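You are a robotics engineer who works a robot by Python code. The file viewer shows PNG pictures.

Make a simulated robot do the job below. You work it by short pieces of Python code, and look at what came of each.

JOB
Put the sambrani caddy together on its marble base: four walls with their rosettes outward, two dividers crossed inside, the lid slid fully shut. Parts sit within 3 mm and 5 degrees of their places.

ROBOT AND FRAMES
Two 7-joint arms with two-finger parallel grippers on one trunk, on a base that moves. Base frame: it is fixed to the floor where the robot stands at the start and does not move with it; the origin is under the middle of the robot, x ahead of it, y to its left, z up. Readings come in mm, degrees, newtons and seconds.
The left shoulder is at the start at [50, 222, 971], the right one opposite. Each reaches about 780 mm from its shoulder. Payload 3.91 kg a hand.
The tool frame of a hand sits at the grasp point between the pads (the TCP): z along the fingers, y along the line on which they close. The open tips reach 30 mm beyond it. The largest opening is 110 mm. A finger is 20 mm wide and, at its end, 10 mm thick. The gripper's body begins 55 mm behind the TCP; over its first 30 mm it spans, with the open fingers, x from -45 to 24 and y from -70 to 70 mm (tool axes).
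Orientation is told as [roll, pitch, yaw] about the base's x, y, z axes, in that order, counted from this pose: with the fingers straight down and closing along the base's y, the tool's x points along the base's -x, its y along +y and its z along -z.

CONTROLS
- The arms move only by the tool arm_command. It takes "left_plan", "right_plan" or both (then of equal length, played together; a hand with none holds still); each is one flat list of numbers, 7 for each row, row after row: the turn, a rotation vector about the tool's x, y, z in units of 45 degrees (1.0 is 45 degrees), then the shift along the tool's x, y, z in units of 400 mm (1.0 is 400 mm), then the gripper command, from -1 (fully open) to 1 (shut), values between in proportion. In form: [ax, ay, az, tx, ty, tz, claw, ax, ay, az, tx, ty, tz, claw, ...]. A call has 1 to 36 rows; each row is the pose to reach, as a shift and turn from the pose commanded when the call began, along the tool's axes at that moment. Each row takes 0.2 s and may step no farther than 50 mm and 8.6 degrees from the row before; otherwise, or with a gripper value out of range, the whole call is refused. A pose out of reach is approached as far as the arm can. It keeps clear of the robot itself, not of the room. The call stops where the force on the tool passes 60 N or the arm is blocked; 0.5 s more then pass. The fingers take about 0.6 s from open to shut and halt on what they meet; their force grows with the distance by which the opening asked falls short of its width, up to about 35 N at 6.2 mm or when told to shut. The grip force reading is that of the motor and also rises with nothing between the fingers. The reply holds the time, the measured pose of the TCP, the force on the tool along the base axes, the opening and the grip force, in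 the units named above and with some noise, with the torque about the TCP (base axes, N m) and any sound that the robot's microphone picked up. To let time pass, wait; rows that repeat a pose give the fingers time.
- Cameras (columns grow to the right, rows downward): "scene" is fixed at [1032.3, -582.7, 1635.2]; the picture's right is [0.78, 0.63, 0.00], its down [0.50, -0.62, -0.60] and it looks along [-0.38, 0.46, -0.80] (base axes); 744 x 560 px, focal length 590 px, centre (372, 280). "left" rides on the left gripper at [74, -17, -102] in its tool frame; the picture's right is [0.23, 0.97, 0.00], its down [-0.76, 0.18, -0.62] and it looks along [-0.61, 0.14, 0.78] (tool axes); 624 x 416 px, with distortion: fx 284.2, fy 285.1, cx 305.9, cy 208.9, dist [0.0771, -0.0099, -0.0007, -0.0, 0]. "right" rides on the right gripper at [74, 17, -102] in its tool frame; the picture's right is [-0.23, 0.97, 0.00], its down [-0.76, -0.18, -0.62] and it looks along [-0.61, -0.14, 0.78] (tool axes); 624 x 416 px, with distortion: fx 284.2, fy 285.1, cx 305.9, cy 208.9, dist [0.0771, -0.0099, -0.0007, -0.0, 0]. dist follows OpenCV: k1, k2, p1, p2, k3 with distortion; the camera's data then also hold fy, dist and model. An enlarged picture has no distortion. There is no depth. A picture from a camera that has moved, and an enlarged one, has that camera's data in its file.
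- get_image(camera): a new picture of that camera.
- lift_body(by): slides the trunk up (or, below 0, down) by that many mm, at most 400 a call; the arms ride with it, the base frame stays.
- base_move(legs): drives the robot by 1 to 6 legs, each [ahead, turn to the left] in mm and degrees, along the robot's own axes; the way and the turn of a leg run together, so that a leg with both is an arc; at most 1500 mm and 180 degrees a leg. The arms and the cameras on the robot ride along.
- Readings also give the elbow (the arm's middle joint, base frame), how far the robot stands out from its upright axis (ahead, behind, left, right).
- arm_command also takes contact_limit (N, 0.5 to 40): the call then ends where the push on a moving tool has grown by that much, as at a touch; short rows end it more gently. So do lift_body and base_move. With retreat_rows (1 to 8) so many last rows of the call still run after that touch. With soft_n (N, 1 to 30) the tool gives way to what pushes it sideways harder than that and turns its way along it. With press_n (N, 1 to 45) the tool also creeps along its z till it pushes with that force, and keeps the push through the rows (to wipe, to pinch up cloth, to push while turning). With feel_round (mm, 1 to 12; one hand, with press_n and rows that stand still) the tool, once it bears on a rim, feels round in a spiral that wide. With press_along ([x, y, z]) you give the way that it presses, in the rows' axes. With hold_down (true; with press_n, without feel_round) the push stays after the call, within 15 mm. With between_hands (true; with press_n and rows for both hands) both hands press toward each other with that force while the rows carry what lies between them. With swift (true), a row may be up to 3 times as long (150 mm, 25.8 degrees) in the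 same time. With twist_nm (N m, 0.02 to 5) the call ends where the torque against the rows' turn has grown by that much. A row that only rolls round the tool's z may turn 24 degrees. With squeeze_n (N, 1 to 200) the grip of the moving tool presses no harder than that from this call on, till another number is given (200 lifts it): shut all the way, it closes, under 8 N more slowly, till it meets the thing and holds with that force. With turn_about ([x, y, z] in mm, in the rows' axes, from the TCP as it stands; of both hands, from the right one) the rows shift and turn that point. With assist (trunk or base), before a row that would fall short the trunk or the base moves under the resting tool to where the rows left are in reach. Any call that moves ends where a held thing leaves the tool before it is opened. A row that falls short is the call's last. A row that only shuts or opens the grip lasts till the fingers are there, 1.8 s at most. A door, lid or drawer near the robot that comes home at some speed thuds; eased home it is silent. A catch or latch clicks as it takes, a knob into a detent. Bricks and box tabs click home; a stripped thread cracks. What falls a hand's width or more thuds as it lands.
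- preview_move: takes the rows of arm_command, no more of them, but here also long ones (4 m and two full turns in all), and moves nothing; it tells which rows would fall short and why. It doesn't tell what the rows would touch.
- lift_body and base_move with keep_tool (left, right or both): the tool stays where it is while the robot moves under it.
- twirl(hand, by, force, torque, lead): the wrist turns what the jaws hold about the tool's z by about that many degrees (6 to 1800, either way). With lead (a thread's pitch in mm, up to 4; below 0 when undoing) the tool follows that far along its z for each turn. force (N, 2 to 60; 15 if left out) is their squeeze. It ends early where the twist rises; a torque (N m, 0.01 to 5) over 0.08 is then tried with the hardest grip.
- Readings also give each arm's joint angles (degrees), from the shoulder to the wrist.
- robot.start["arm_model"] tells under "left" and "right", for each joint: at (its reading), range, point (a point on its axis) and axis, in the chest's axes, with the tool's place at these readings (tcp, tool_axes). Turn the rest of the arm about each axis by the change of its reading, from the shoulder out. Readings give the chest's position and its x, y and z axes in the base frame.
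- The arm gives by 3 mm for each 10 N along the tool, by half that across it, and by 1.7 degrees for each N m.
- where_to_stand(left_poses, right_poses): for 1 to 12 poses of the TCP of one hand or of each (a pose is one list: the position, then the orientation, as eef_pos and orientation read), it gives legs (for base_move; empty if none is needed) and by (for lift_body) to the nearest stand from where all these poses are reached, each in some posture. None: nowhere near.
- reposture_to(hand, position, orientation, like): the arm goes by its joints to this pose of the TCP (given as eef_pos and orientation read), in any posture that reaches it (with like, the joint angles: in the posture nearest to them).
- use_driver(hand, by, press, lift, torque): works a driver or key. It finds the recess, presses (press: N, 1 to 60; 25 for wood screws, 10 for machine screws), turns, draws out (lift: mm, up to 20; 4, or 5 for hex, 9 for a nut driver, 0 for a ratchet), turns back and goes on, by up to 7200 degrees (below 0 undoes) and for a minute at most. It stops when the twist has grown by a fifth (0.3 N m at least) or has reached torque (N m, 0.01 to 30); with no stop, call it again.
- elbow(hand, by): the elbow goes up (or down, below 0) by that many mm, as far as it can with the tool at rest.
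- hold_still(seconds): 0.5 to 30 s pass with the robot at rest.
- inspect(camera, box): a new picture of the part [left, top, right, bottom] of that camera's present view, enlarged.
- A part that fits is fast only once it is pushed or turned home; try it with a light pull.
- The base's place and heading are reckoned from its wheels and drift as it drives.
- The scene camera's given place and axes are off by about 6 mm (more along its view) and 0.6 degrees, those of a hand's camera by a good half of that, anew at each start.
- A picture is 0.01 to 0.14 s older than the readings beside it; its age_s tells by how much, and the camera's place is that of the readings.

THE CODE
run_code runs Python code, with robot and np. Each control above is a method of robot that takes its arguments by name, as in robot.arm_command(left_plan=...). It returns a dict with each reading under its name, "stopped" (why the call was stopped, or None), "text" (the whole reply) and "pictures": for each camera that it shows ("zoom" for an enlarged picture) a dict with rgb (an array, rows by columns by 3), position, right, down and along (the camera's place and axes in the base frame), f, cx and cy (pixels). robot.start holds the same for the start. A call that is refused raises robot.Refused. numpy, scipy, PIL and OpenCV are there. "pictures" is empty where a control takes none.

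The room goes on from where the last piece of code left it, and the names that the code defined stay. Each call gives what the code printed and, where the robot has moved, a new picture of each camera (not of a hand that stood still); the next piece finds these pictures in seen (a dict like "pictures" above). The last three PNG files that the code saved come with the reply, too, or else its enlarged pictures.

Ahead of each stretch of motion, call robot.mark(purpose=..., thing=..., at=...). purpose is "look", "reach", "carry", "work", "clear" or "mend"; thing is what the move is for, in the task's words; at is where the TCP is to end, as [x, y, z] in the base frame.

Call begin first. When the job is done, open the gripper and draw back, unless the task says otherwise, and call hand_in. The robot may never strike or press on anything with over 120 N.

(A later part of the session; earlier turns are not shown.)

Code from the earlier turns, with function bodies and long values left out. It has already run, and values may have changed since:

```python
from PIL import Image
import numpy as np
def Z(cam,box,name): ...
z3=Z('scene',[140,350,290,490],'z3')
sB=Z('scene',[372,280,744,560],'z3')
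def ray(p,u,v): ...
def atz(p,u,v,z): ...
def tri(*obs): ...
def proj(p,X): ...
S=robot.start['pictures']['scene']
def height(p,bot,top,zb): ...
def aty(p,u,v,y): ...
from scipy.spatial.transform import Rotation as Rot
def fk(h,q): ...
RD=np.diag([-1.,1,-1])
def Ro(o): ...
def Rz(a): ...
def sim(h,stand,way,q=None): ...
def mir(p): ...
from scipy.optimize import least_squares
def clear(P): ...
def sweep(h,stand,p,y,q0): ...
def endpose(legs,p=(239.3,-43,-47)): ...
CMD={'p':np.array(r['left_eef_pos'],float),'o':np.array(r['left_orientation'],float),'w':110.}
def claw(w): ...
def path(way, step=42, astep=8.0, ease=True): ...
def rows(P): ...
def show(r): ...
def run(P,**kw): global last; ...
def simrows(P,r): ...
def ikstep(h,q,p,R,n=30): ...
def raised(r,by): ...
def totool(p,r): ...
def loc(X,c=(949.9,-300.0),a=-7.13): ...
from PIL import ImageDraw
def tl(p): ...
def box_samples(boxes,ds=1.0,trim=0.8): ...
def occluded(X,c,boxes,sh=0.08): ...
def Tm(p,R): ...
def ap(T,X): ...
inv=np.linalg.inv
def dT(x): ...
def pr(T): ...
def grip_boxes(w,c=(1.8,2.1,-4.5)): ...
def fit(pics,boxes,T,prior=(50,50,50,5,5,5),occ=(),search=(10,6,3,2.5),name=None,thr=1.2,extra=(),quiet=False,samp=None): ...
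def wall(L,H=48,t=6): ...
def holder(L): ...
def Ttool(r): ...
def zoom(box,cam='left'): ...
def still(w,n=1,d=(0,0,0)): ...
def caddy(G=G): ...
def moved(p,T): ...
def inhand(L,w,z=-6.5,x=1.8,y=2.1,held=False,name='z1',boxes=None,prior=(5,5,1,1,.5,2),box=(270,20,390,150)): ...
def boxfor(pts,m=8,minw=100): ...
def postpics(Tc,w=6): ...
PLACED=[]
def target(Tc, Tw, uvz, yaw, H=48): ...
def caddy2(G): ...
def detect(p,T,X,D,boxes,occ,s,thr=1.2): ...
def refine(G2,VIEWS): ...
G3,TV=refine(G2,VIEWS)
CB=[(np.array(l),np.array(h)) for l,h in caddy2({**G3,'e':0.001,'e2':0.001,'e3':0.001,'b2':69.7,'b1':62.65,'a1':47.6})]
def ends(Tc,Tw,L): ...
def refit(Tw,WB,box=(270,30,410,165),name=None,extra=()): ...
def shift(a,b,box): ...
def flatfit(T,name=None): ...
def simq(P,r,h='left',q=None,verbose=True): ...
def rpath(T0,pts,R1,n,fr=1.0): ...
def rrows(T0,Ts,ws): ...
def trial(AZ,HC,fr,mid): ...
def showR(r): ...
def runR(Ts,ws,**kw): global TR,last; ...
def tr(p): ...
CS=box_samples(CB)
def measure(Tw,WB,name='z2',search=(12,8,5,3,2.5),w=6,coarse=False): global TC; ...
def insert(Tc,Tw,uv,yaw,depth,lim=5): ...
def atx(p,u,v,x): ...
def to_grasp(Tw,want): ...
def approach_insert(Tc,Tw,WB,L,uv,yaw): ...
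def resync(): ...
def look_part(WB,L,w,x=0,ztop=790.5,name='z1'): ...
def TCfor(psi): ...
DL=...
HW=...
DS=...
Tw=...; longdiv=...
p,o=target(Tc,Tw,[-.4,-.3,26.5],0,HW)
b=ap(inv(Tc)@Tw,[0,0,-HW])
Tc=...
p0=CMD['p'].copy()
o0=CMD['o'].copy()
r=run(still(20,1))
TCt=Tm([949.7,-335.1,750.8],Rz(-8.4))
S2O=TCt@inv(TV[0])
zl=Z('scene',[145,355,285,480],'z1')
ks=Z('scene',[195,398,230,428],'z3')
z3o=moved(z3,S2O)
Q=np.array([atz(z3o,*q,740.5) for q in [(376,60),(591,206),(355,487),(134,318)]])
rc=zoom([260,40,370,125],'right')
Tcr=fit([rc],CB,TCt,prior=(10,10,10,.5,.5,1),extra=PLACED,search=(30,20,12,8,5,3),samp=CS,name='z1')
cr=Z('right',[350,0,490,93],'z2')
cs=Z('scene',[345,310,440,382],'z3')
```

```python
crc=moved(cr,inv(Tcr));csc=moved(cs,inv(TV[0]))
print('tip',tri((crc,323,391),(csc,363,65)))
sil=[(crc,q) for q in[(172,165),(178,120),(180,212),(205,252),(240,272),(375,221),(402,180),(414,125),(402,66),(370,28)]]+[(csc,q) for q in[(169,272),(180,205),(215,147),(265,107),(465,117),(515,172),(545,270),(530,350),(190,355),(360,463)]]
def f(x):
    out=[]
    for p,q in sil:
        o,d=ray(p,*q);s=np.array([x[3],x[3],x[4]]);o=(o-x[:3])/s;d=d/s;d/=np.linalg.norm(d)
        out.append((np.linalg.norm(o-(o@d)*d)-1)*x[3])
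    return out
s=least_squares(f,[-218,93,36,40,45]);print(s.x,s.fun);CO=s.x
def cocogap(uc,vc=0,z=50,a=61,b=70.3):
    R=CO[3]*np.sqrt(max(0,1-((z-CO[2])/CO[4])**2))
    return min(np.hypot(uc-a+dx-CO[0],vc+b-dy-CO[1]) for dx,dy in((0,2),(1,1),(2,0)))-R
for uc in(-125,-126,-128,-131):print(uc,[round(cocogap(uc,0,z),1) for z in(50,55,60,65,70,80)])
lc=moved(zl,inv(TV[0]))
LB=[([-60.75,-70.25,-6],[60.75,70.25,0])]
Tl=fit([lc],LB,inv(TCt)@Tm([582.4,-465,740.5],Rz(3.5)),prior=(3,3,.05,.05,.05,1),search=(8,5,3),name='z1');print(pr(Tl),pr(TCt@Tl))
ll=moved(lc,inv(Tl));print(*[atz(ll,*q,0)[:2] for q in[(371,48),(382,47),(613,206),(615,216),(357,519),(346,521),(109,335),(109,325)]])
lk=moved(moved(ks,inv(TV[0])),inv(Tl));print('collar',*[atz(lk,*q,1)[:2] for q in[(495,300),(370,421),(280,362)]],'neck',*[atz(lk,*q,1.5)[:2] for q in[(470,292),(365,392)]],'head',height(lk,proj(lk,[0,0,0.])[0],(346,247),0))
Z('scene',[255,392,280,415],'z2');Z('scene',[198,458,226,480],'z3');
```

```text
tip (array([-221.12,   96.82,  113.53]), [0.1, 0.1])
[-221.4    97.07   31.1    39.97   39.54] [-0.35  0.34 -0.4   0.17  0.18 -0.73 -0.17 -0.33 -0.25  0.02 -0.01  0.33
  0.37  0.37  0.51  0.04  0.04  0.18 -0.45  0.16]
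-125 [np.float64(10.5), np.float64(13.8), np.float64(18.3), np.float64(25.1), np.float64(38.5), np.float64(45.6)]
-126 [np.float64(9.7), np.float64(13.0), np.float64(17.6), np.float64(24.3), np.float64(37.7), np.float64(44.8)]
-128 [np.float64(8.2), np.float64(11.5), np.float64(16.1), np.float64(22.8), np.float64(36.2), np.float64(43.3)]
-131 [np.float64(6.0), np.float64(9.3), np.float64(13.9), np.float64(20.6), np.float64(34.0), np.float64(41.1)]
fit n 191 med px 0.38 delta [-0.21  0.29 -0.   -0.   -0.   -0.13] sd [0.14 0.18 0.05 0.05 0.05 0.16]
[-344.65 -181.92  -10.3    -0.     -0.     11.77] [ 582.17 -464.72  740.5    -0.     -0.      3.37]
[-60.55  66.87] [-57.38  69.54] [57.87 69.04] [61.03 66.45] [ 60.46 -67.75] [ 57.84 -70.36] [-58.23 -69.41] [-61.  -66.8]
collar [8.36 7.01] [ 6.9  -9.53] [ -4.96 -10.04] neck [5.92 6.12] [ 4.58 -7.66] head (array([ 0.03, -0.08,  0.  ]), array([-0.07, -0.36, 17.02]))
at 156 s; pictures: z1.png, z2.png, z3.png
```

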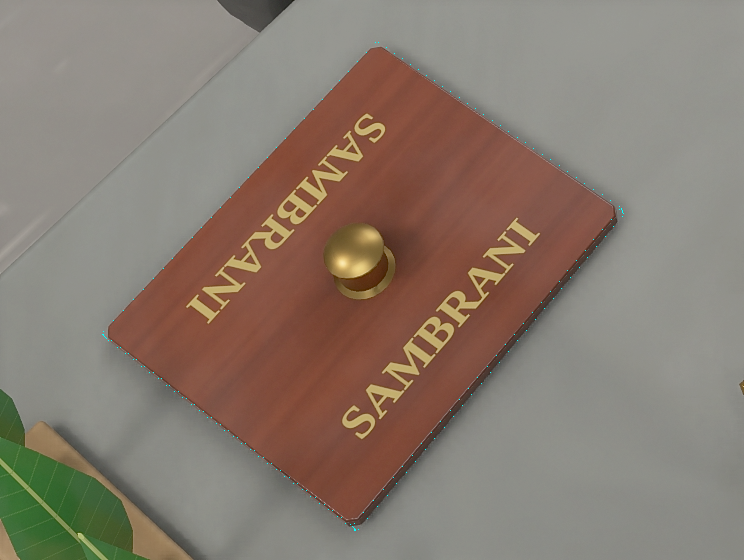

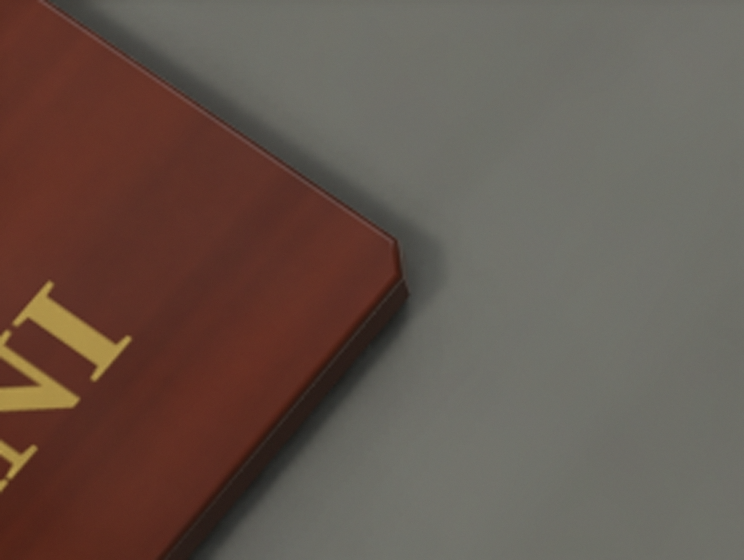

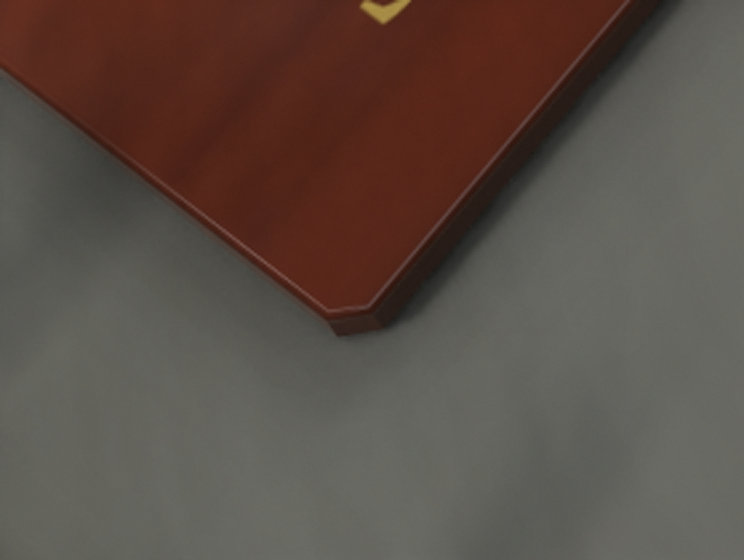

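```python
p0=CMD['p'].copy();g=np.array([582.2,-464.7,767.])
way=[(p0+[0,0,34],CMD['o'],22),(p0+[-6,0,60],CMD['o']+[0,0,-1],24),([740,-400,862],80,36),(g+[10,3,68],8,44),(g+[0,0,32],3.4,44)]
Pall=path(way+[(g,3.4,40)],step=34,astep=8.2);simq(Pall,r);pv=robot.preview_move(left_plan=rows(Pall))['text'];print(pv)
LB=[([-61,-67,-6],[61,67,0]),([-58,-70,-6],[58,70,0])]
X,D=box_samples(LB);k=(D[:,2]==0)&(((abs(X[:,0])>60.9)&(D[:,1]==1))|((abs(X[:,1])>69.9)&(D[:,0]==1)))
Xs=[];Ds=[]
for z in(0,-6):
    for s in(1,-1):
        for t in np.linspace(-66,66,90):Xs.append([61*s,t,z]);Ds.append([0,1,0])
        for t in np.linspace(-57,57,80):Xs.append([t,70*s,z]);Ds.append([1,0,0])
LS=(np.array(Xs,float),np.array(Ds,float))
if 'short' not in pv:
    robot.mark(purpose='reach',thing='lid',at=list(g))
    r=run(path(way,step=34,astep=8.2))
    f=tl(robot.get_image(camera='left')['pictures']['left'])
    T0=inv(Ttool(r))@Tm(np.array([582.2,-464.7,740.5])+Ro([0,0,3.4])@[2.2,2.1,0],Rz(3.4))
    Tl=fit([f],LB,T0,prior=(5,5,3,.3,.3,1),occ=[(np.eye(4),grip_boxes(44))],search=(10,6,3,2),samp=LS,name='z1');print(pr(Tl),pr(Ttool(r)@Tl))
    Z('left',[250,70,400,190],'z2')
    sb=zoom([375,405,535,555],'scene')
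    Tdl=fit([sb],DL,TV[0]@Tm([0,0,47],Rz(90)),prior=(3,3,.2,1,.2,1),occ=[(TV[0],CB+PLACED),(TV[0]@Tm([0,0,47],np.eye(3)),DS)],search=(8,5,3));print('long divider',pr(inv(TV[0])@Tdl))
    Tds=fit([sb],DS,TV[0]@Tm([0,0,47],np.eye(3)),prior=(3,3,.2,1,.2,1),occ=[(TV[0],CB+PLACED),(Tdl,DL)],name='z3',search=(8,5,3));print('short divider',pr(inv(TV[0])@Tds))
```

```text
[ 934. -333.  810.] [ 31.  91. -79.  62. -62.  50.  36.] [ 762. -187. 1180.] 0.0 [225. 226.]
[ 891. -341.  858.] [ 33. 101. -76.  82. -70.  50.  35.] [ 756. -159. 1228.] 0.0 [248. 246.]
[ 842. -359.  861.] [ 33. 103. -74.  94. -79.  49.  25.] [ 754. -155. 1236.] 0.0 [253. 248.]
[ 795. -378.  862.] [ 33. 102. -72. 103. -87.  51.  13.] [ 755. -157. 1234.] 0.0 [252. 249.]
[ 748. -397.  862.] [ 33. 100. -69. 110. -95.  54.   1.] [ 758. -164. 1223.] 0.0 [247. 247.]
[ 699. -417.  861.] [  33.   95.  -66.  116. -102.   59.  -11.] [ 761. -179. 1202.] 0.0 [237. 240.]
[ 649. -439.  855.] [  35.   86.  -64.  120. -108.   66.  -25.] [ 762. -203. 1168.] 0.0 [225. 227.]
[ 599. -459.  839.] [  36.   76.  -65.  120. -115.   72.  -40.] [ 754. -236. 1126.] 0.0 [219. 221.]
[ 582. -465.  767.] [  32.   67.  -70.  110. -124.   66.  -46.] [ 737. -256. 1082.] 0.0 [213. 214.]
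every row is in reach
{'t': 161.3, 'left_eef_pos': [579.9, -460.5, 799.6], 'left_orientation': [0.0, 0.2, 3.1], 'left_ft_force': [-0.7, 0.4, 0.8], 'left_moment': [-0.02, 0.01, 0.06], 'left_gripper_width': 44.4, 'left_grip_force': 0.0, 'left_joint angles': [33.8, 70.1, -68.7, 116.0, -121.0, 69.5, -45.5], 'left_elbow': [746.5, -252.9, 1098.4], 'chest position': [237.9, -185.5, 1193.1], 'stopped': None}
  > left joints allow a turn about the tool's z of: [130.0, -260.0]
  > stops so far: 2
fit n 293 med px 0.25 delta [-0.74  2.71  0.28 -0.    0.04 -0.13] sd [0.15 0.23 0.35 0.29 0.25 0.22]
[  0.69   0.48  58.83 180.     0.16 179.83] [ 578.98 -460.07  740.78   -0.      0.04    3.27]
fit n 256 med px 0.23 delta [-1.37 -0.62  0.   -0.02 -0.03  0.19] sd [0.26 0.1  0.2  0.23 0.19 0.13]
long divider [ 0.62 -1.37 47.   -0.02 -0.03 90.19]
fit n 191 med px 0.21 delta [ 0.48 -0.52 -0.01  0.24 -0.04  0.09] sd [0.21 0.16 0.2  0.27 0.19 0.22]
short divider [ 0.48 -0.52 46.99  0.24 -0.04  0.09]
at 161 s; pictures: scene, left, z1.png, z2.png, z3.png
```

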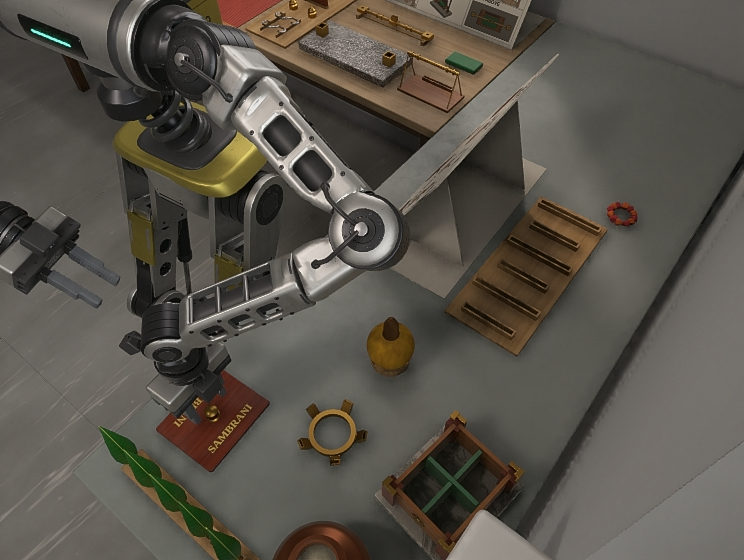

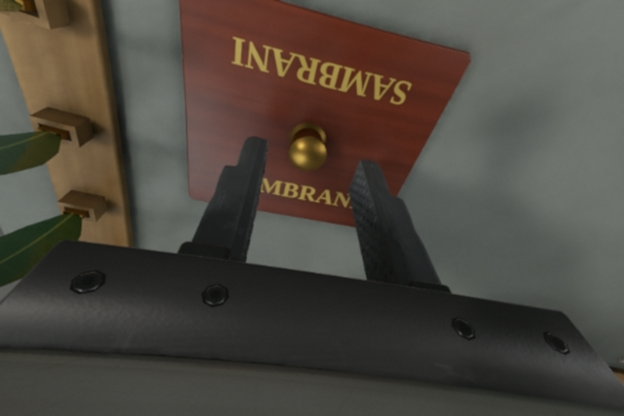

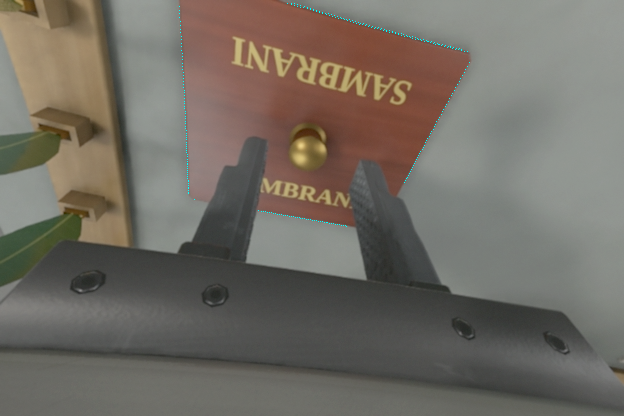

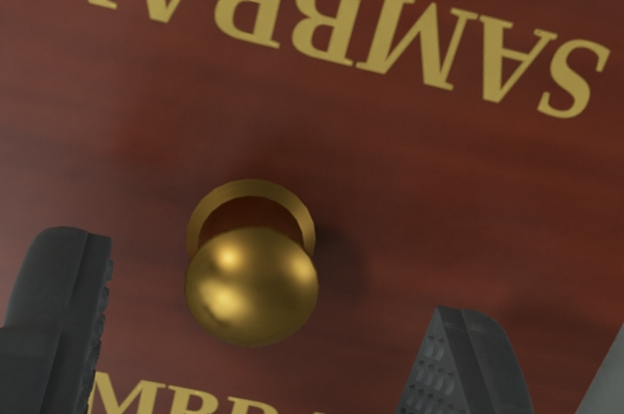

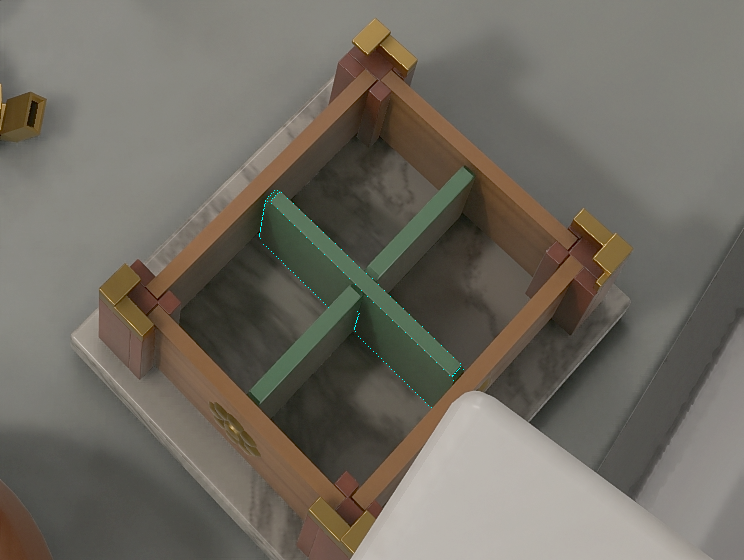

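```python
resync()
p=to_grasp(Tl,[2.0,2.2,26.7]);o=np.array([0,0,3.25])
r=run(np.array([np.r_[p+[0,0,d],o,w] for d,w in((27,42),(19,38),(11,34),(5,34),(2,34),(0,34))]),contact_limit=3)
if r['stopped']:CMD['p']=np.r_[p[:2],r['left_eef_pos'][2]];CMD['o']=o.copy()
def lidfit(T0,w,name='z1',prior=(4,4,2,.4,.4,1),occ=()):
    f=tl(robot.get_image(camera='left')['pictures']['left']);oc=[(np.eye(4),grip_boxes(w))]+list(occ)
    T=fit([f],LB,T0,prior=prior,occ=oc,search=(10,6,3,2),samp=LS,quiet=True)
    pp=[tl(zoom(b)) for b in([110,0,330,147],[110,110,330,257],[330,0,550,147],[330,130,550,277])]
    T=fit(pp,LB,T,prior=prior,occ=oc,search=(6,4,2.5),samp=LS,name=name);print('lid in tool',pr(T));return T
RL=np.diag([-1.,1,-1])
Tl=lidfit(Tm([2,2.2,26.7],RL),34);print(pr(Ttool(r)@Tl))
```

```text
{'t': 163.2, 'left_eef_pos': [581.3, -463.3, 767.1], 'left_orientation': [0.0, 0.1, 3.1], 'left_ft_force': [0.8, 0.2, 0.4], 'left_moment': [0.05, 0.03, 0.0], 'left_gripper_width': 33.4, 'left_grip_force': 0.1, 'left_joint angles': [31.8, 66.9, -70.0, 110.6, -123.5, 66.3, -46.6], 'left_elbow': [739.1, -256.3, 1083.3], 'chest position': [237.9, -185.5, 1193.1], 'stopped': None}
  > left joints allow a turn about the tool's z of: [130.0, -260.0]
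  > stops so far: 2
fit n 219 med px 0.18 delta [-0.06  0.15 -0.2   0.01  0.16 -0.04] sd [0.05 0.24 0.17 0.39 0.19 0.07]
lid in tool [   2.18    2.83   27.55 -180.     -0.06  179.95]
[ 578.92 -460.59  739.56    0.      0.16    3.15]
at 163 s; pictures: scene, left, z1.png
```

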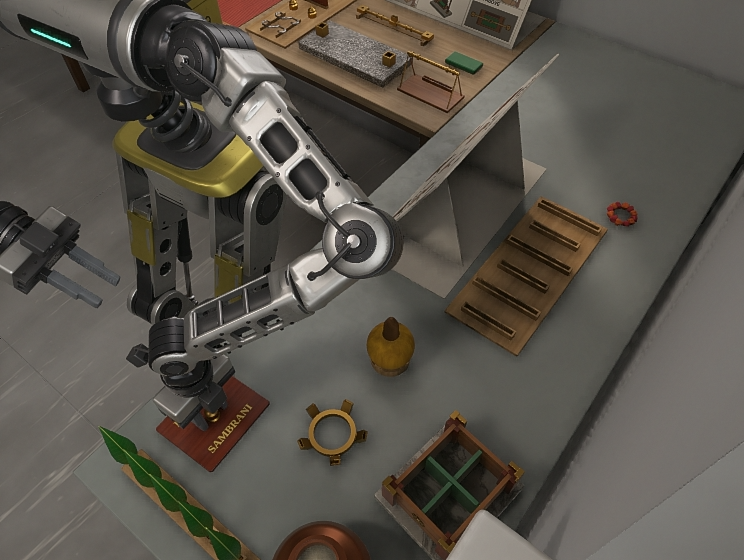

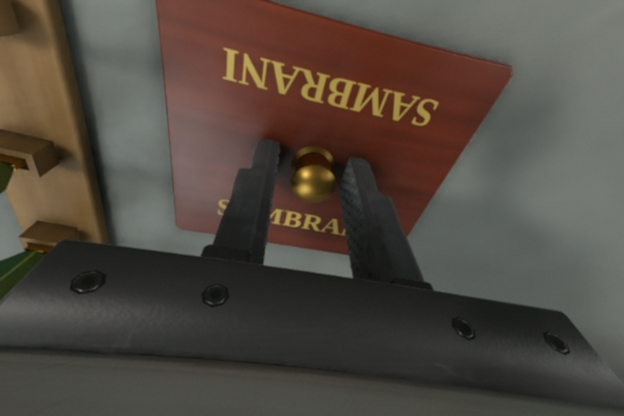

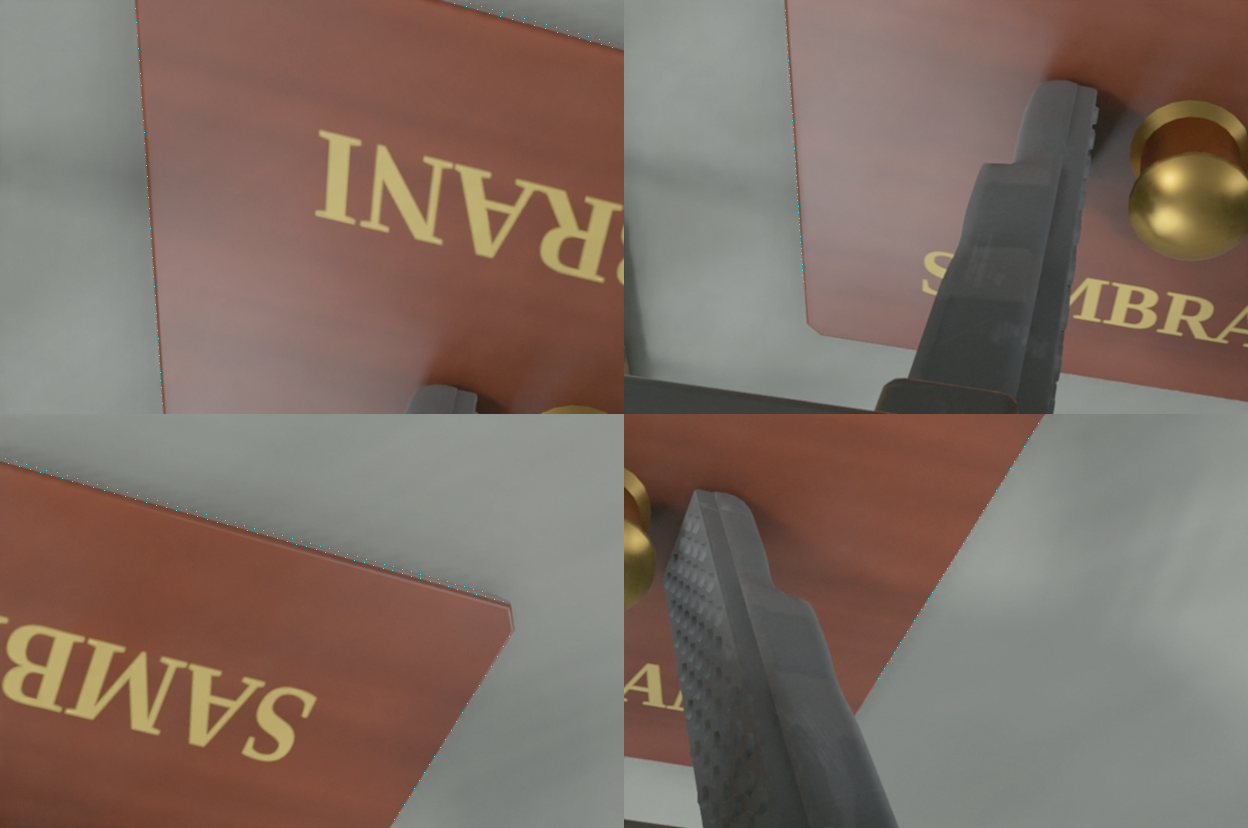

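```python
def grip_boxes(w,c=(1.8,2.1,-4.5)):
    h=w/2;B=[([-12,h-.5,-5],[12,h+14,32]),([-12,-h-14,-5],[12,-h+.5,32]),([-13,h-.5,-60],[13,h+18,9]),([-13,-h-18,-60],[13,-h+.5,9]),([-24,-75,-90],[24,75,-53.5])]
    return [(np.array(l)+c,np.array(u)+c) for l,u in B]
r=run(still(0,3,(0,.5,-.8)),squeeze_n=26)
wl=r['left_gripper_width']
Tl0=lidfit(Tm([2,2.2,26.7],RL),wl,'z1',prior=(4,4,2,2,2,2))
if 14<wl<24:
    robot.mark(purpose='carry',thing='lid',at=[823,-316,833])
    r=run(np.vstack([still(0,1,(0,0,d)) for d in (4,12,20)]))
    Tl=lidfit(Tl0,wl,'z2',prior=(4,4,2,2,2,2))
```

```text
{'t': 164.3, 'left_eef_pos': [581.3, -463.2, 766.6], 'left_orientation': [0.0, 0.1, 3.1], 'left_ft_force': [0.0, 1.6, 2.9], 'left_moment': [0.02, -0.02, 0.03], 'left_gripper_width': 19.8, 'left_grip_force': 20.8, 'left_joint angles': [31.8, 66.8, -70.1, 110.5, -123.6, 66.2, -46.6], 'left_elbow': [739.1, -256.3, 1083.3], 'chest position': [237.8, -185.3, 1193.1], 'stopped': None}
  > left_mean force: [-0.14, 0.45, 3.16]
  > right_mean force: [-0.18, 0.0, 0.22]
  > left joints allow a turn about the tool's z of: [130.0, -260.0]
  > stops so far: 2
fit n 275 med px 0.17 delta [-0.07  0.33  0.02 -0.35  0.23 -0.06] sd [0.05 0.15 0.09 0.25 0.14 0.07]
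lid in tool [  2.24   2.04  26.48 179.47  -0.14 179.99]
{'t': 165.4, 'left_eef_pos': [582.7, -463.6, 786.1], 'left_orientation': [0.0, 0.1, 3.1], 'left_ft_force': [0.2, 0.5, -0.9], 'left_moment': [0.02, 0.0, 0.0], 'left_gripper_width': 19.9, 'left_grip_force': 21.2, 'left_joint angles': [32.9, 68.7, -69.0, 113.6, -122.0, 68.3, -46.2], 'left_elbow': [742.4, -252.6, 1092.0], 'chest position': [238.0, -185.6, 1193.1], 'stopped': None}
  > left joints allow a turn about the tool's z of: [130.0, -260.0]
  > stops so far: 2
fit n 280 med px 0.18 delta [-0.13  0.23  0.02 -0.2   0.12 -0.04] sd [0.05 0.15 0.09 0.25 0.14 0.07]
lid in tool [  2.25   2.05  26.48 179.44  -0.13 179.99]
at 165 s; pictures: scene, left, z1.png, z2.png
```

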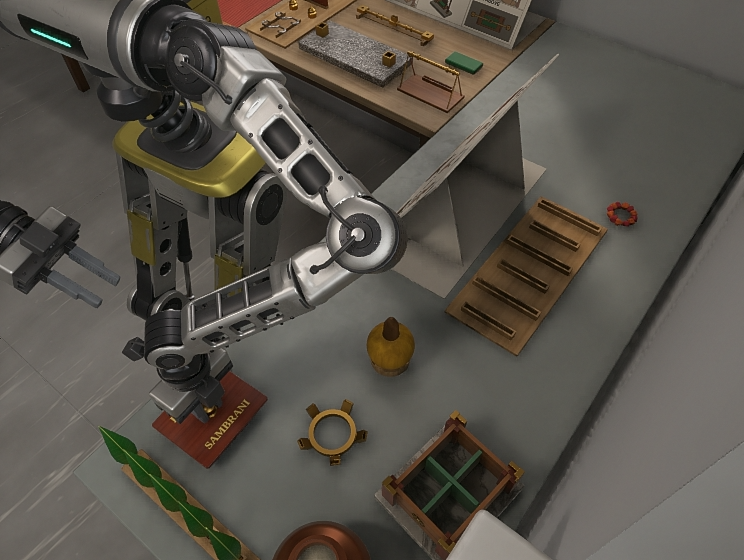

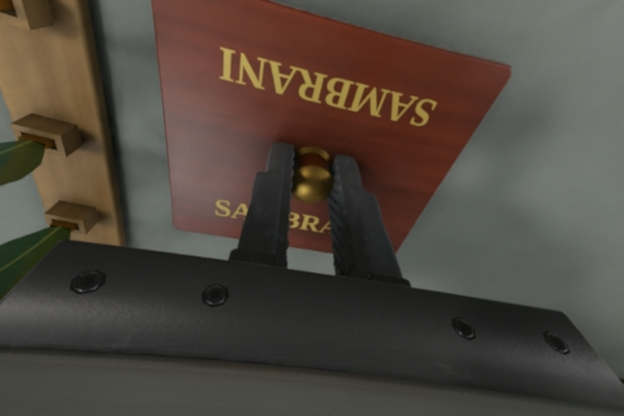

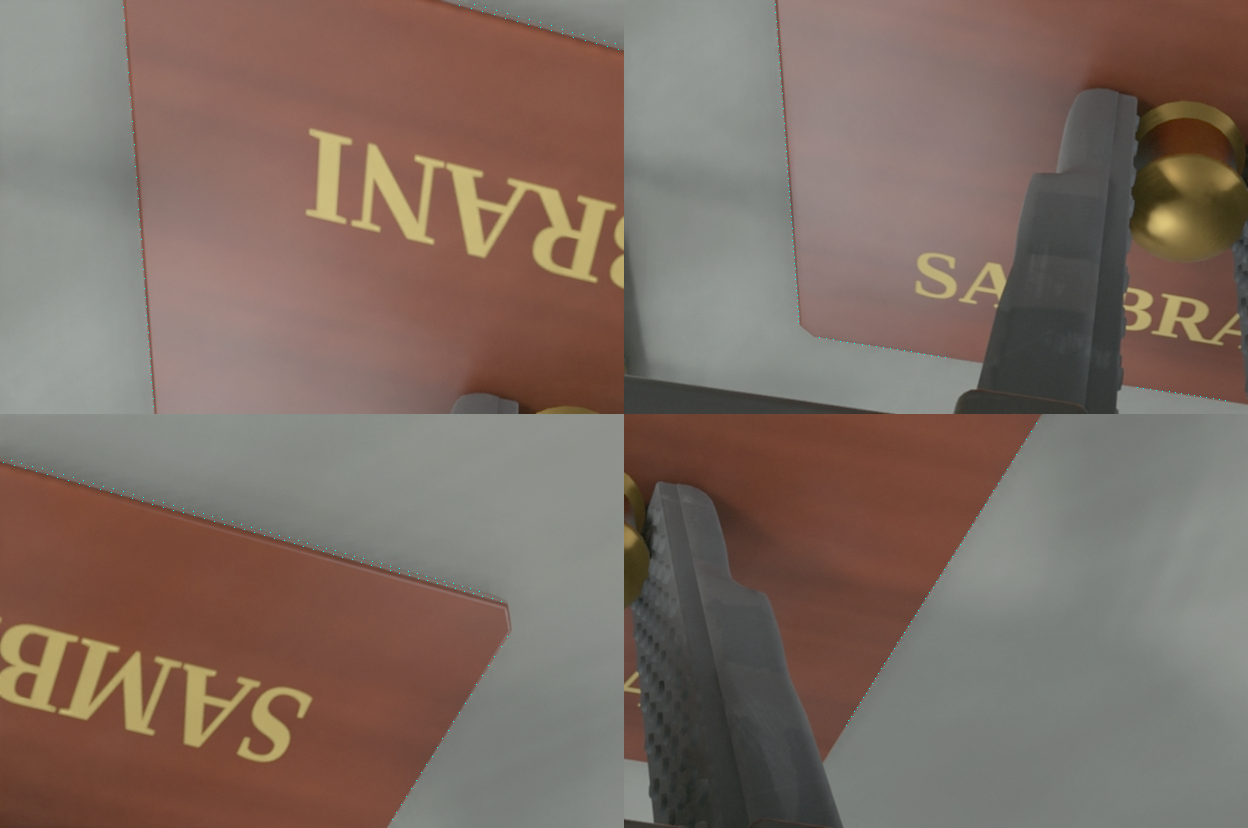

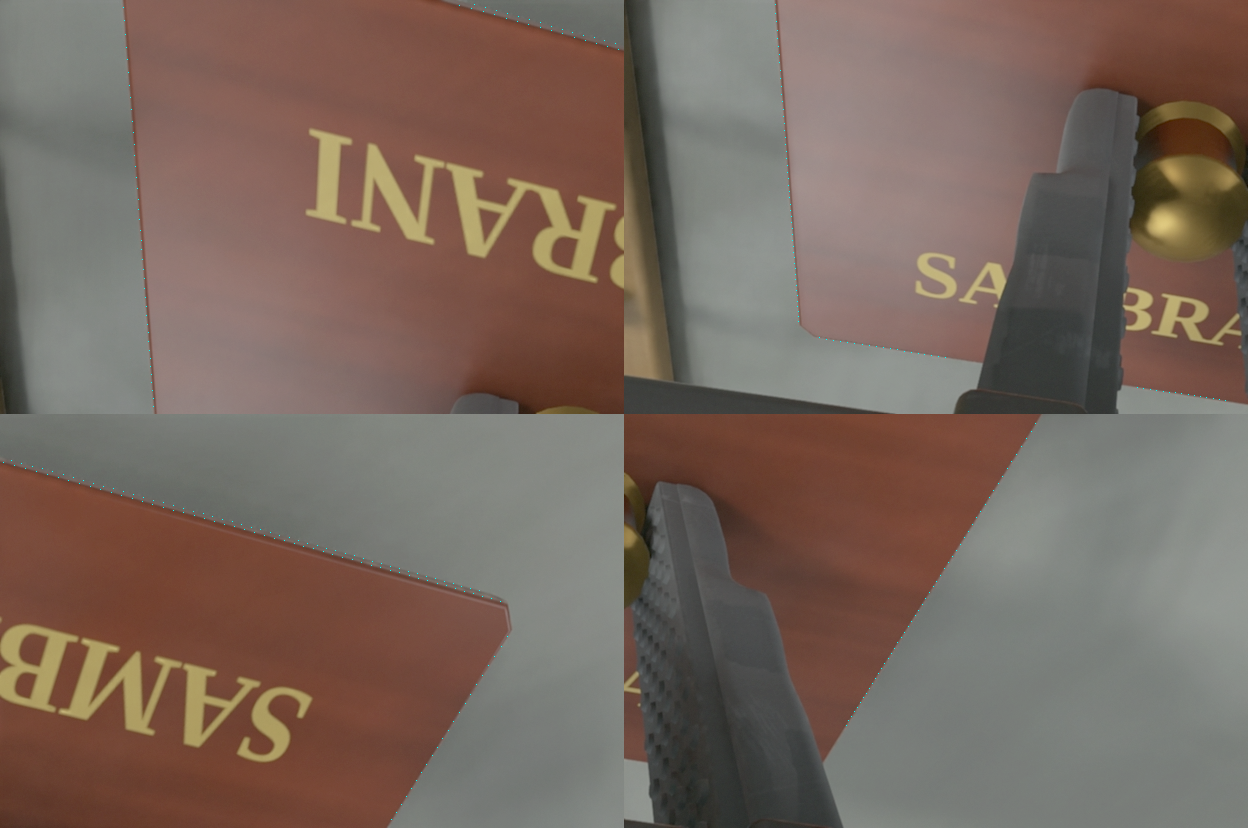

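```python
resync();CMD['o'][2]=3.15
def cpos(u,v,z): return ap(TCt,[u,v,z+26.5])
way=[(CMD['p']+[12,6,38],2,0),(cpos(-215,-75,72),-6,0),(cpos(-146,-24,66),-8.4,0),(cpos(-133,-5,62),-8.4,0)]
Pall=path(way+[(cpos(-128,0,56.5),-8.4,0),(cpos(0,0,56.5),-8.4,0)],step=26);simq(Pall,r);pv=robot.preview_move(left_plan=rows(Pall))['text'];print(pv)
if 'short' not in pv:
    r=run(path(way,step=22))
    if not r['stopped']:
        TC=TCfor(-8.4)
        Tl=lidfit(Tl,wl,None,prior=(4,4,2,2,2,2))
        Tc=measure(Tl,LB,'z1',coarse=True,w=wl)
        rl=Z('right',[255,30,400,127],'z2');sl=Z('scene',[320,370,490,510],'z3')
```

```text
[ 585. -463.  798.] [  34.   70.  -68.  115. -121.   69.  -47.] [ 745. -249. 1099.] 0.0 [216. 217.]
[ 632. -436.  839.] [  34.   84.  -67.  120. -113.   65.  -57.] [ 760. -210. 1156.] 0.0 [221. 223.]
[ 694. -397.  848.] [  31.   96.  -69.  118. -105.   54.  -73.] [ 760. -174. 1209.] 0.0 [241. 240.]
[ 759. -362.  848.] [ 29. 104. -73. 111. -94.  46. -93.] [ 754. -156. 1241.] 0.0 [257. 244.]
[ 818. -320.  838.] [  29.  106.  -80.  100.  -80.   39. -114.] [ 751. -149. 1251.] 0.0 [262. 235.]
[ 890. -320.  834.] [  32.  100.  -81.   81.  -68.   45. -133.] [ 757. -160. 1224.] 0.0 [246. 237.]
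[ 950. -335.  834.] [  35.   91.  -79.   59.  -63.   54. -146.] [ 762. -186. 1184.] 0.0 [228. 230.]
every row is in reach
{'t': 168.7, 'left_eef_pos': [816.2, -318.7, 840.6], 'left_orientation': [0.1, 0.0, -8.1], 'left_ft_force': [0.5, 0.8, -1.2], 'left_moment': [-0.03, 0.0, -0.01], 'left_gripper_width': 19.9, 'left_grip_force': 20.8, 'left_joint angles': [27.1, 106.7, -78.9, 101.3, -80.3, 38.3, -113.1], 'left_elbow': [751.3, -148.8, 1254.2], 'chest position': [238.0, -185.5, 1193.1], 'stopped': None}
  > left joints allow a turn about the tool's z of: [60.0, -360.0]
  > stops so far: 2
fit n 325 med px 0.21 delta [ 0.48 -0.02 -0.26  0.21  0.32 -0.04] sd [0.04 0.15 0.1  0.25 0.14 0.07]
lid in tool [   1.83    1.96   26.56  179.58   -0.12 -179.98]
coarse [0.94 1.6  1.6  0.  ]
fit n 67 med px 0.32 delta [-1.17  0.42  0.91 -0.03  0.03 -0.03] sd [1.52 0.9  1.33 0.29 0.29 0.84]
caddy in base [ 948.55 -330.76  751.71   -0.03    0.03   -8.43]
part in caddy [-134.55   -5.51   62.27   -0.3     0.09    0.31]
at 169 s; pictures: scene, left, z1.png, z2.png, z3.png
```

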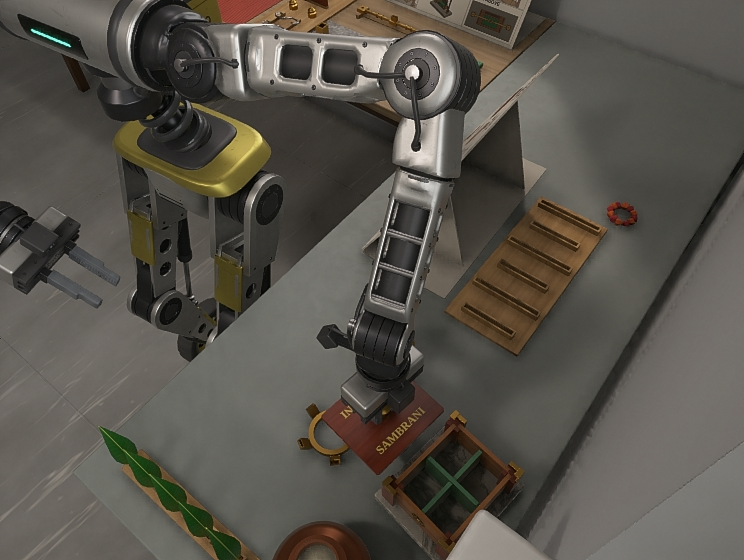

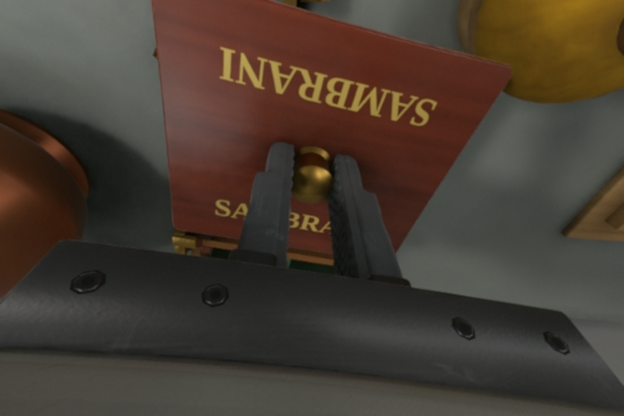

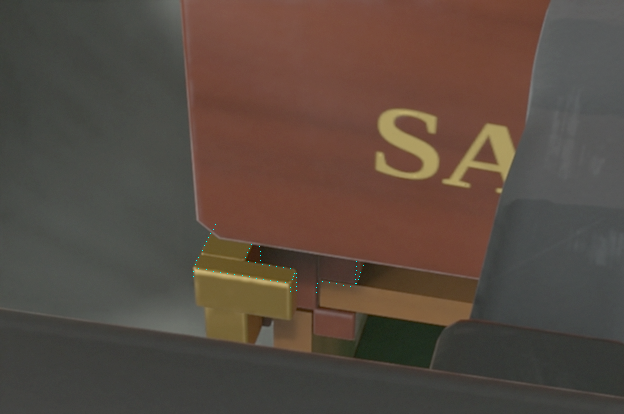

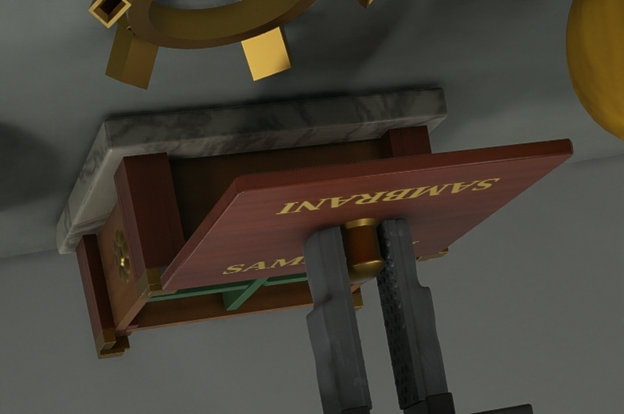

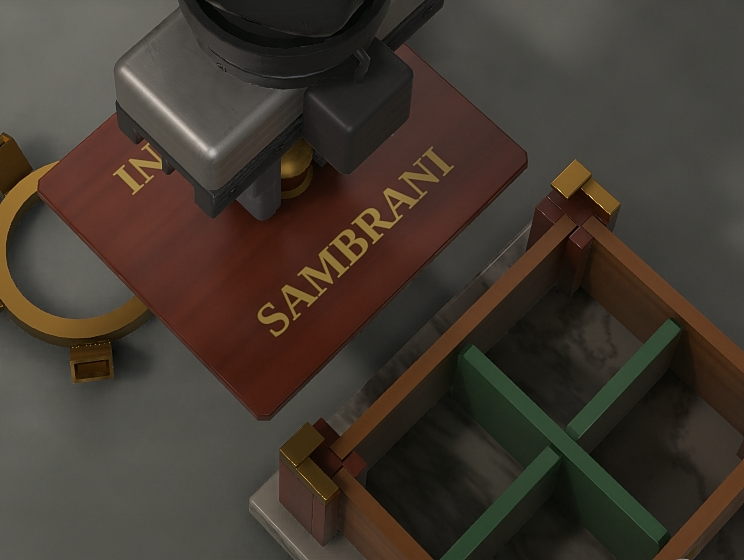

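```python
RFIX={k:rc[k].copy() for k in('position','right','down','along')}
def rfix(p):
    q=dict(p);q.update(RFIX);return q
def lid_sil(c,a=61,b=70,t=6,bv=.7):
    Xs=[];Ds=[]
    prof=[(-bv,0),(0,-bv),(0,-t+bv),(-bv,-t)];nrm=[(0,1),(1,1),(1,0),(1,-1),(0,-1)]
    for ax,h,l in((0,a,b),(1,b,a)):
        for s in(1,-1):
            for k,(d,z) in enumerate(prof):
                v=np.array([s*c[ax]-(h+d),c[2]-z])
                if (v@nrm[k]>0)!=(v@nrm[k+1]>0):
                    for q in np.linspace(-l+5,l-5,70):
                        X=np.zeros(3);X[ax]=s*(h+d);X[1-ax]=q;X[2]=z;D=np.zeros(3);D[1-ax]=1;Xs.append(X);Ds.append(D)
    return np.array(Xs),np.array(Ds)
HAND=grip_boxes(20)+[([-72,-22,-125],[-20,26,-65]),([-25,-72,-125],[28,75,-55]),([-55,-55,-260],[55,55,-110]),([20,-45,-160],[105,20,-85])]
def lidpose(T0,name='z1',free=False,dims=[61,70,6]):
    global Tcr,Tcsc
    Th=T0@inv(Tl);oc=[(T0,LB),(Th,HAND)]
    ctr=lambda cam,T,pts:proj(cam,ap(T,pts))
    rp=[rfix(zoom(b,'right')) for b in([258,45,342,120],[320,35,410,105])]
    u0=T0[0,3]
    sp=[zoom([378,405,535,530],'scene')]
    for q in([u0+40,-60,55],[u0+40,60,55],[u0-35,-55,55]):
        c=proj(S,ap(TV[0],q))[0];sp.append(zoom(np.r_[c-[50,38],np.minimum(c+[50,38],[744,560])],'scene'))
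    Tcr=fit(rp,CB,Tcr0,prior=(.3,1,1,.05,.05,.05),extra=PLACED,occ=[(Tcr0@a,b) for a,b in oc],search=(8,5,3),samp=CS)
    Tcsc=fit(sp,CB,TV[0],prior=(2,2,.05,.02,.02,.5),extra=PLACED,occ=[(TV[0]@a,b) for a,b in oc],search=(8,5,3),samp=CS)
    pics=[moved(p,inv(Tcr)) for p in rp]+[moved(p,inv(Tcsc)) for p in sp]
    x=np.zeros(9);pri=np.array([5,5,5,1,1,1]+([1,1,1] if free else[.001]*3))
    for s in(16,10,6,3,2.5):
        T=T0@dT(x);obs=[]
        for p in pics:
            c=ap(inv(T),p['position']);X,D=lid_sil(c,*(dims+x[6:]))
            try:obs.append((c,detect(p,T,X,D,[],[(np.eye(4),CB+PLACED),(T@inv(Tl),HAND)],s,thr=2.5)))
            except Exception:obs.append((c,None))
        def res(x):
            T=T0@dT(x)
            e=np.concatenate([((proj(p,ap(T,lid_sil(c,*(dims+x[6:]))[0][o[0]]))-o[2])*o[1]).sum(1) for p,(c,o) in zip(pics,obs) if o is not None and len(o[0])]);k=max(.6,s/4)
            return np.r_[np.sign(e)*k*np.sqrt(np.log1p((e/k)**2)),3*x/pri]
        sol=least_squares(res,x,x_scale=pri,max_nfev=20);x=sol.x
    T=T0@dT(x);print('lid',pr(T),'dims',dims+x[6:],'med',np.median(abs(sol.fun)).round(2),len(sol.fun))
    print(' mid-plane corners: front',*ap(T,[[61,70,-3],[61,-70,-3]]),'rear',*ap(T,[[-61,70,-3],[-61,-70,-3]]))
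    o=Image.new('RGB',(1488,974))
    for k,i in enumerate((0,1,3,4)):
        p=pics[i];im=Image.fromarray((255*(p['rgb']/255.)**.65).astype(np.uint8));d=ImageDraw.Draw(im)
        for q in proj(p,ap(T,lid_sil(obs[i][0],*(dims+x[6:]))[0]))-.5:d.point([round(q[0]),round(q[1])],fill=(0,255,255))
        o.paste(im,(744*(k%2),414*(k//2)))
    o.save(name+'.png');return T
Tcr0=Tcr.copy()
TLc=lidpose(inv(Tc)@Tl,'z1',free=True)
TLc=lidpose(TLc,'z1')
Z('right',[365,50,401,74],'z2');
```

```text
fit n 712 med px 0.26 delta [-0.02  0.04  0.09  0.01  0.   -0.  ] sd [0.27 0.11 0.11 0.04 0.04 0.04]
fit n 1671 med px 0.26 delta [ 0.05  0.02 -0.   -0.   -0.    0.02] sd [0.04 0.05 0.05 0.02 0.02 0.03]
lid [-135.24   -5.37   63.28    0.1    -0.1     0.27] dims [61.   69.98  6.11] med 0.22 593
 mid-plane corners: front [-74.56  64.92  60.51] [-73.91 -75.08  60.27] rear [-196.56   64.35   60.29] [-195.91  -75.64   60.05]
fit n 710 med px 0.26 delta [-0.02  0.04  0.08  0.01 -0.   -0.  ] sd [0.27 0.11 0.11 0.04 0.04 0.04]
fit n 1672 med px 0.29 delta [ 0.05  0.01 -0.   -0.   -0.    0.02] sd [0.04 0.05 0.05 0.02 0.02 0.03]
lid [-135.22   -5.38   63.25    0.13   -0.14    0.26] dims [61. 70.  6.] med 0.21 589
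 mid-plane corners: front [-74.52  64.9   60.55] [-73.9  -75.1   60.25] rear [-196.52   64.36   60.25] [-195.9   -75.64   59.94]
at 169 s; pictures: z1.png, z2.png
```

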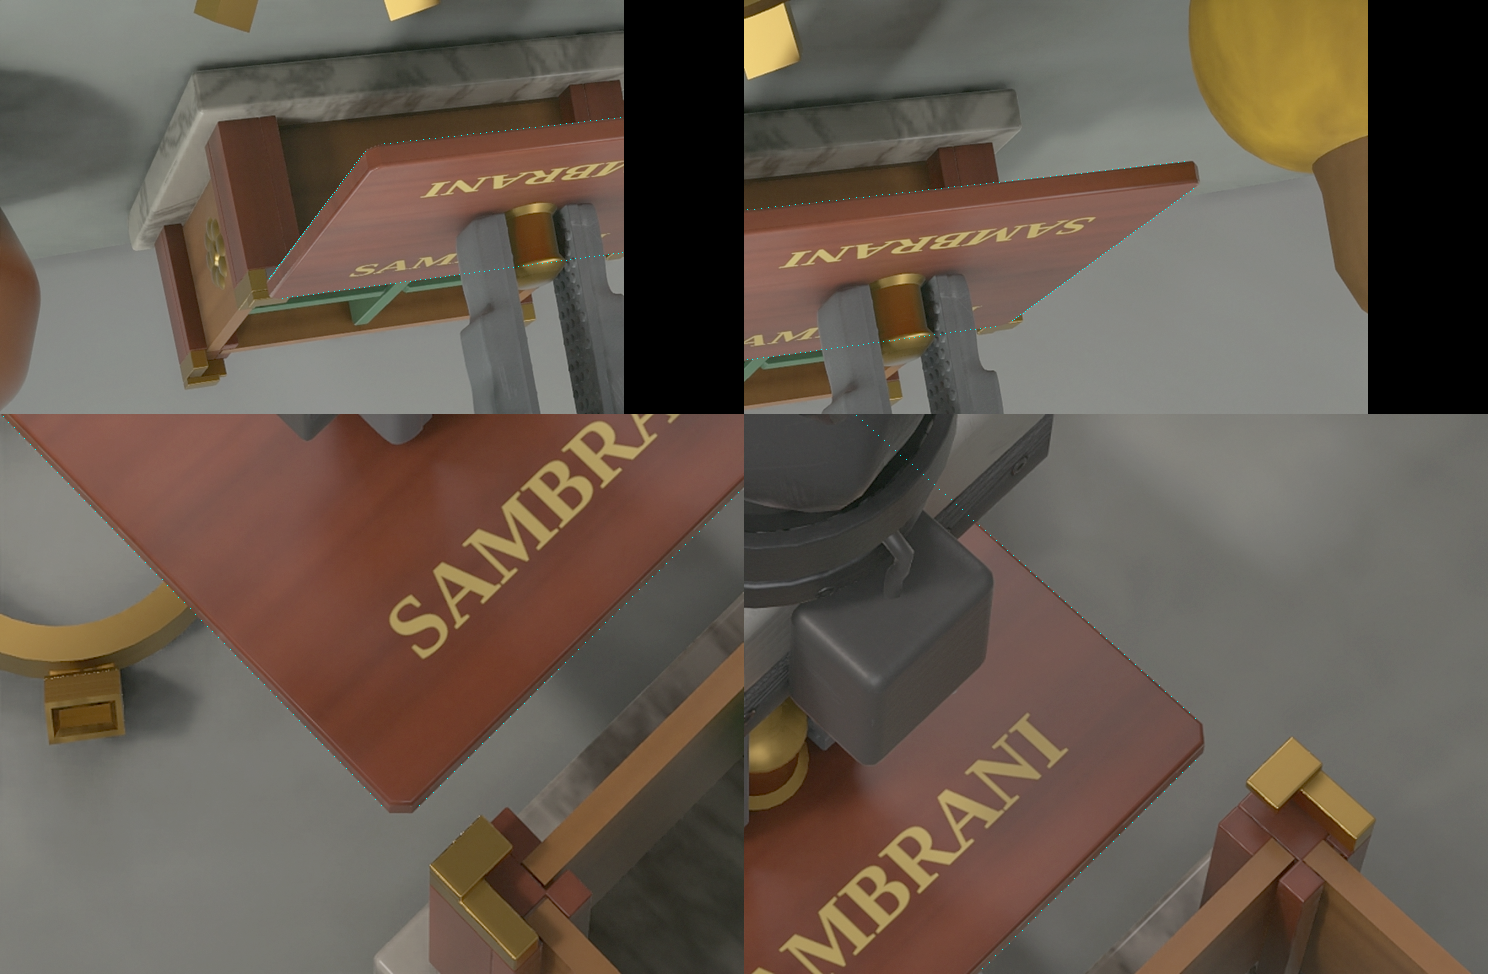

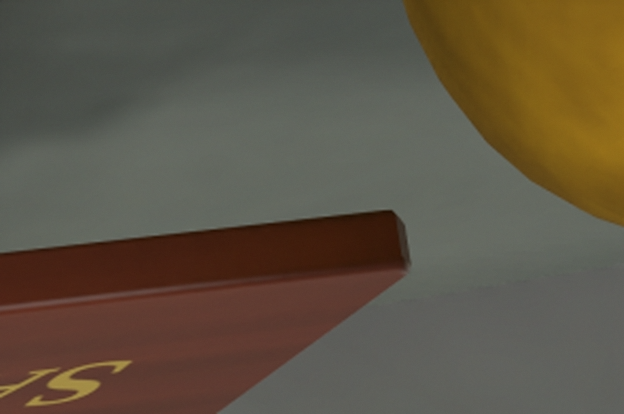

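```python
def lid_target(T,u,v=0,z=56.55,rot=True):
    C=Tm([0,0,0],Rz(-8.4));e=pr(T)
    dR=C[:3,:3]@Rot.from_euler('xyz',[-e[3],-e[4],-e[5]] if rot else[0,0,0],degrees=True).as_matrix()@C[:3,:3].T
    R=Ro(CMD['o']);b=CMD['p']+R@Tl[:3,3];goal=b+C[:3,:3]@(np.array([u,v,z])-e[:3])
    o=Rot.from_matrix(dR@R@RD).as_euler('xyz',degrees=True);return goal-dR@R@Tl[:3,3],o
def line(p,o,fr): return np.array([np.r_[CMD['p']+(p-CMD['p'])*f,CMD['o']+(o-CMD['o'])*f,0] for f in fr])
U=Rz(-8.4)[:,0]
p,o=lid_target(TLc,-127.2)
P=np.array([np.r_[p-U*6+[0,-2,3],o,0],np.r_[p-U*3.5,o,0],np.r_[p-U*1.5,o,0],np.r_[p,o,0]])
r=run(P,contact_limit=3)
TLc=lidpose(Tm([-127.2,0,56.55],np.eye(3)))
```

```text
{'t': 170.0, 'left_eef_pos': [824.1, -316.6, 832.7], 'left_orientation': [0.2, 0.0, -8.1], 'left_ft_force': [1.0, 0.4, -1.7], 'left_moment': [0.0, -0.05, 0.02], 'left_gripper_width': 19.9, 'left_grip_force': 20.6, 'left_joint angles': [27.1, 105.5, -79.9, 98.6, -78.5, 37.7, -115.8], 'left_elbow': [755.4, -156.8, 1249.1], 'chest position': [238.0, -185.5, 1193.1], 'stopped': None}
  > left joints allow a turn about the tool's z of: [50.0, -290.0]
  > stops so far: 2
fit n 699 med px 0.32 delta [-0.    0.02  0.12  0.01 -0.   -0.  ] sd [0.27 0.11 0.11 0.04 0.04 0.04]
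fit n 1726 med px 0.29 delta [ 0.05  0.02 -0.   -0.   -0.    0.02] sd [0.04 0.04 0.05 0.02 0.02 0.03]
lid [-126.99   -1.25   56.14    0.16   -0.1     0.22] dims [61. 70.  6.] med 0.22 605
 mid-plane corners: front [-66.26  69.    53.44] [-65.71 -71.    53.04] rear [-188.26   68.52   53.23] [-187.71  -71.48   52.83]
at 170 s; pictures: scene, left, z1.png
```

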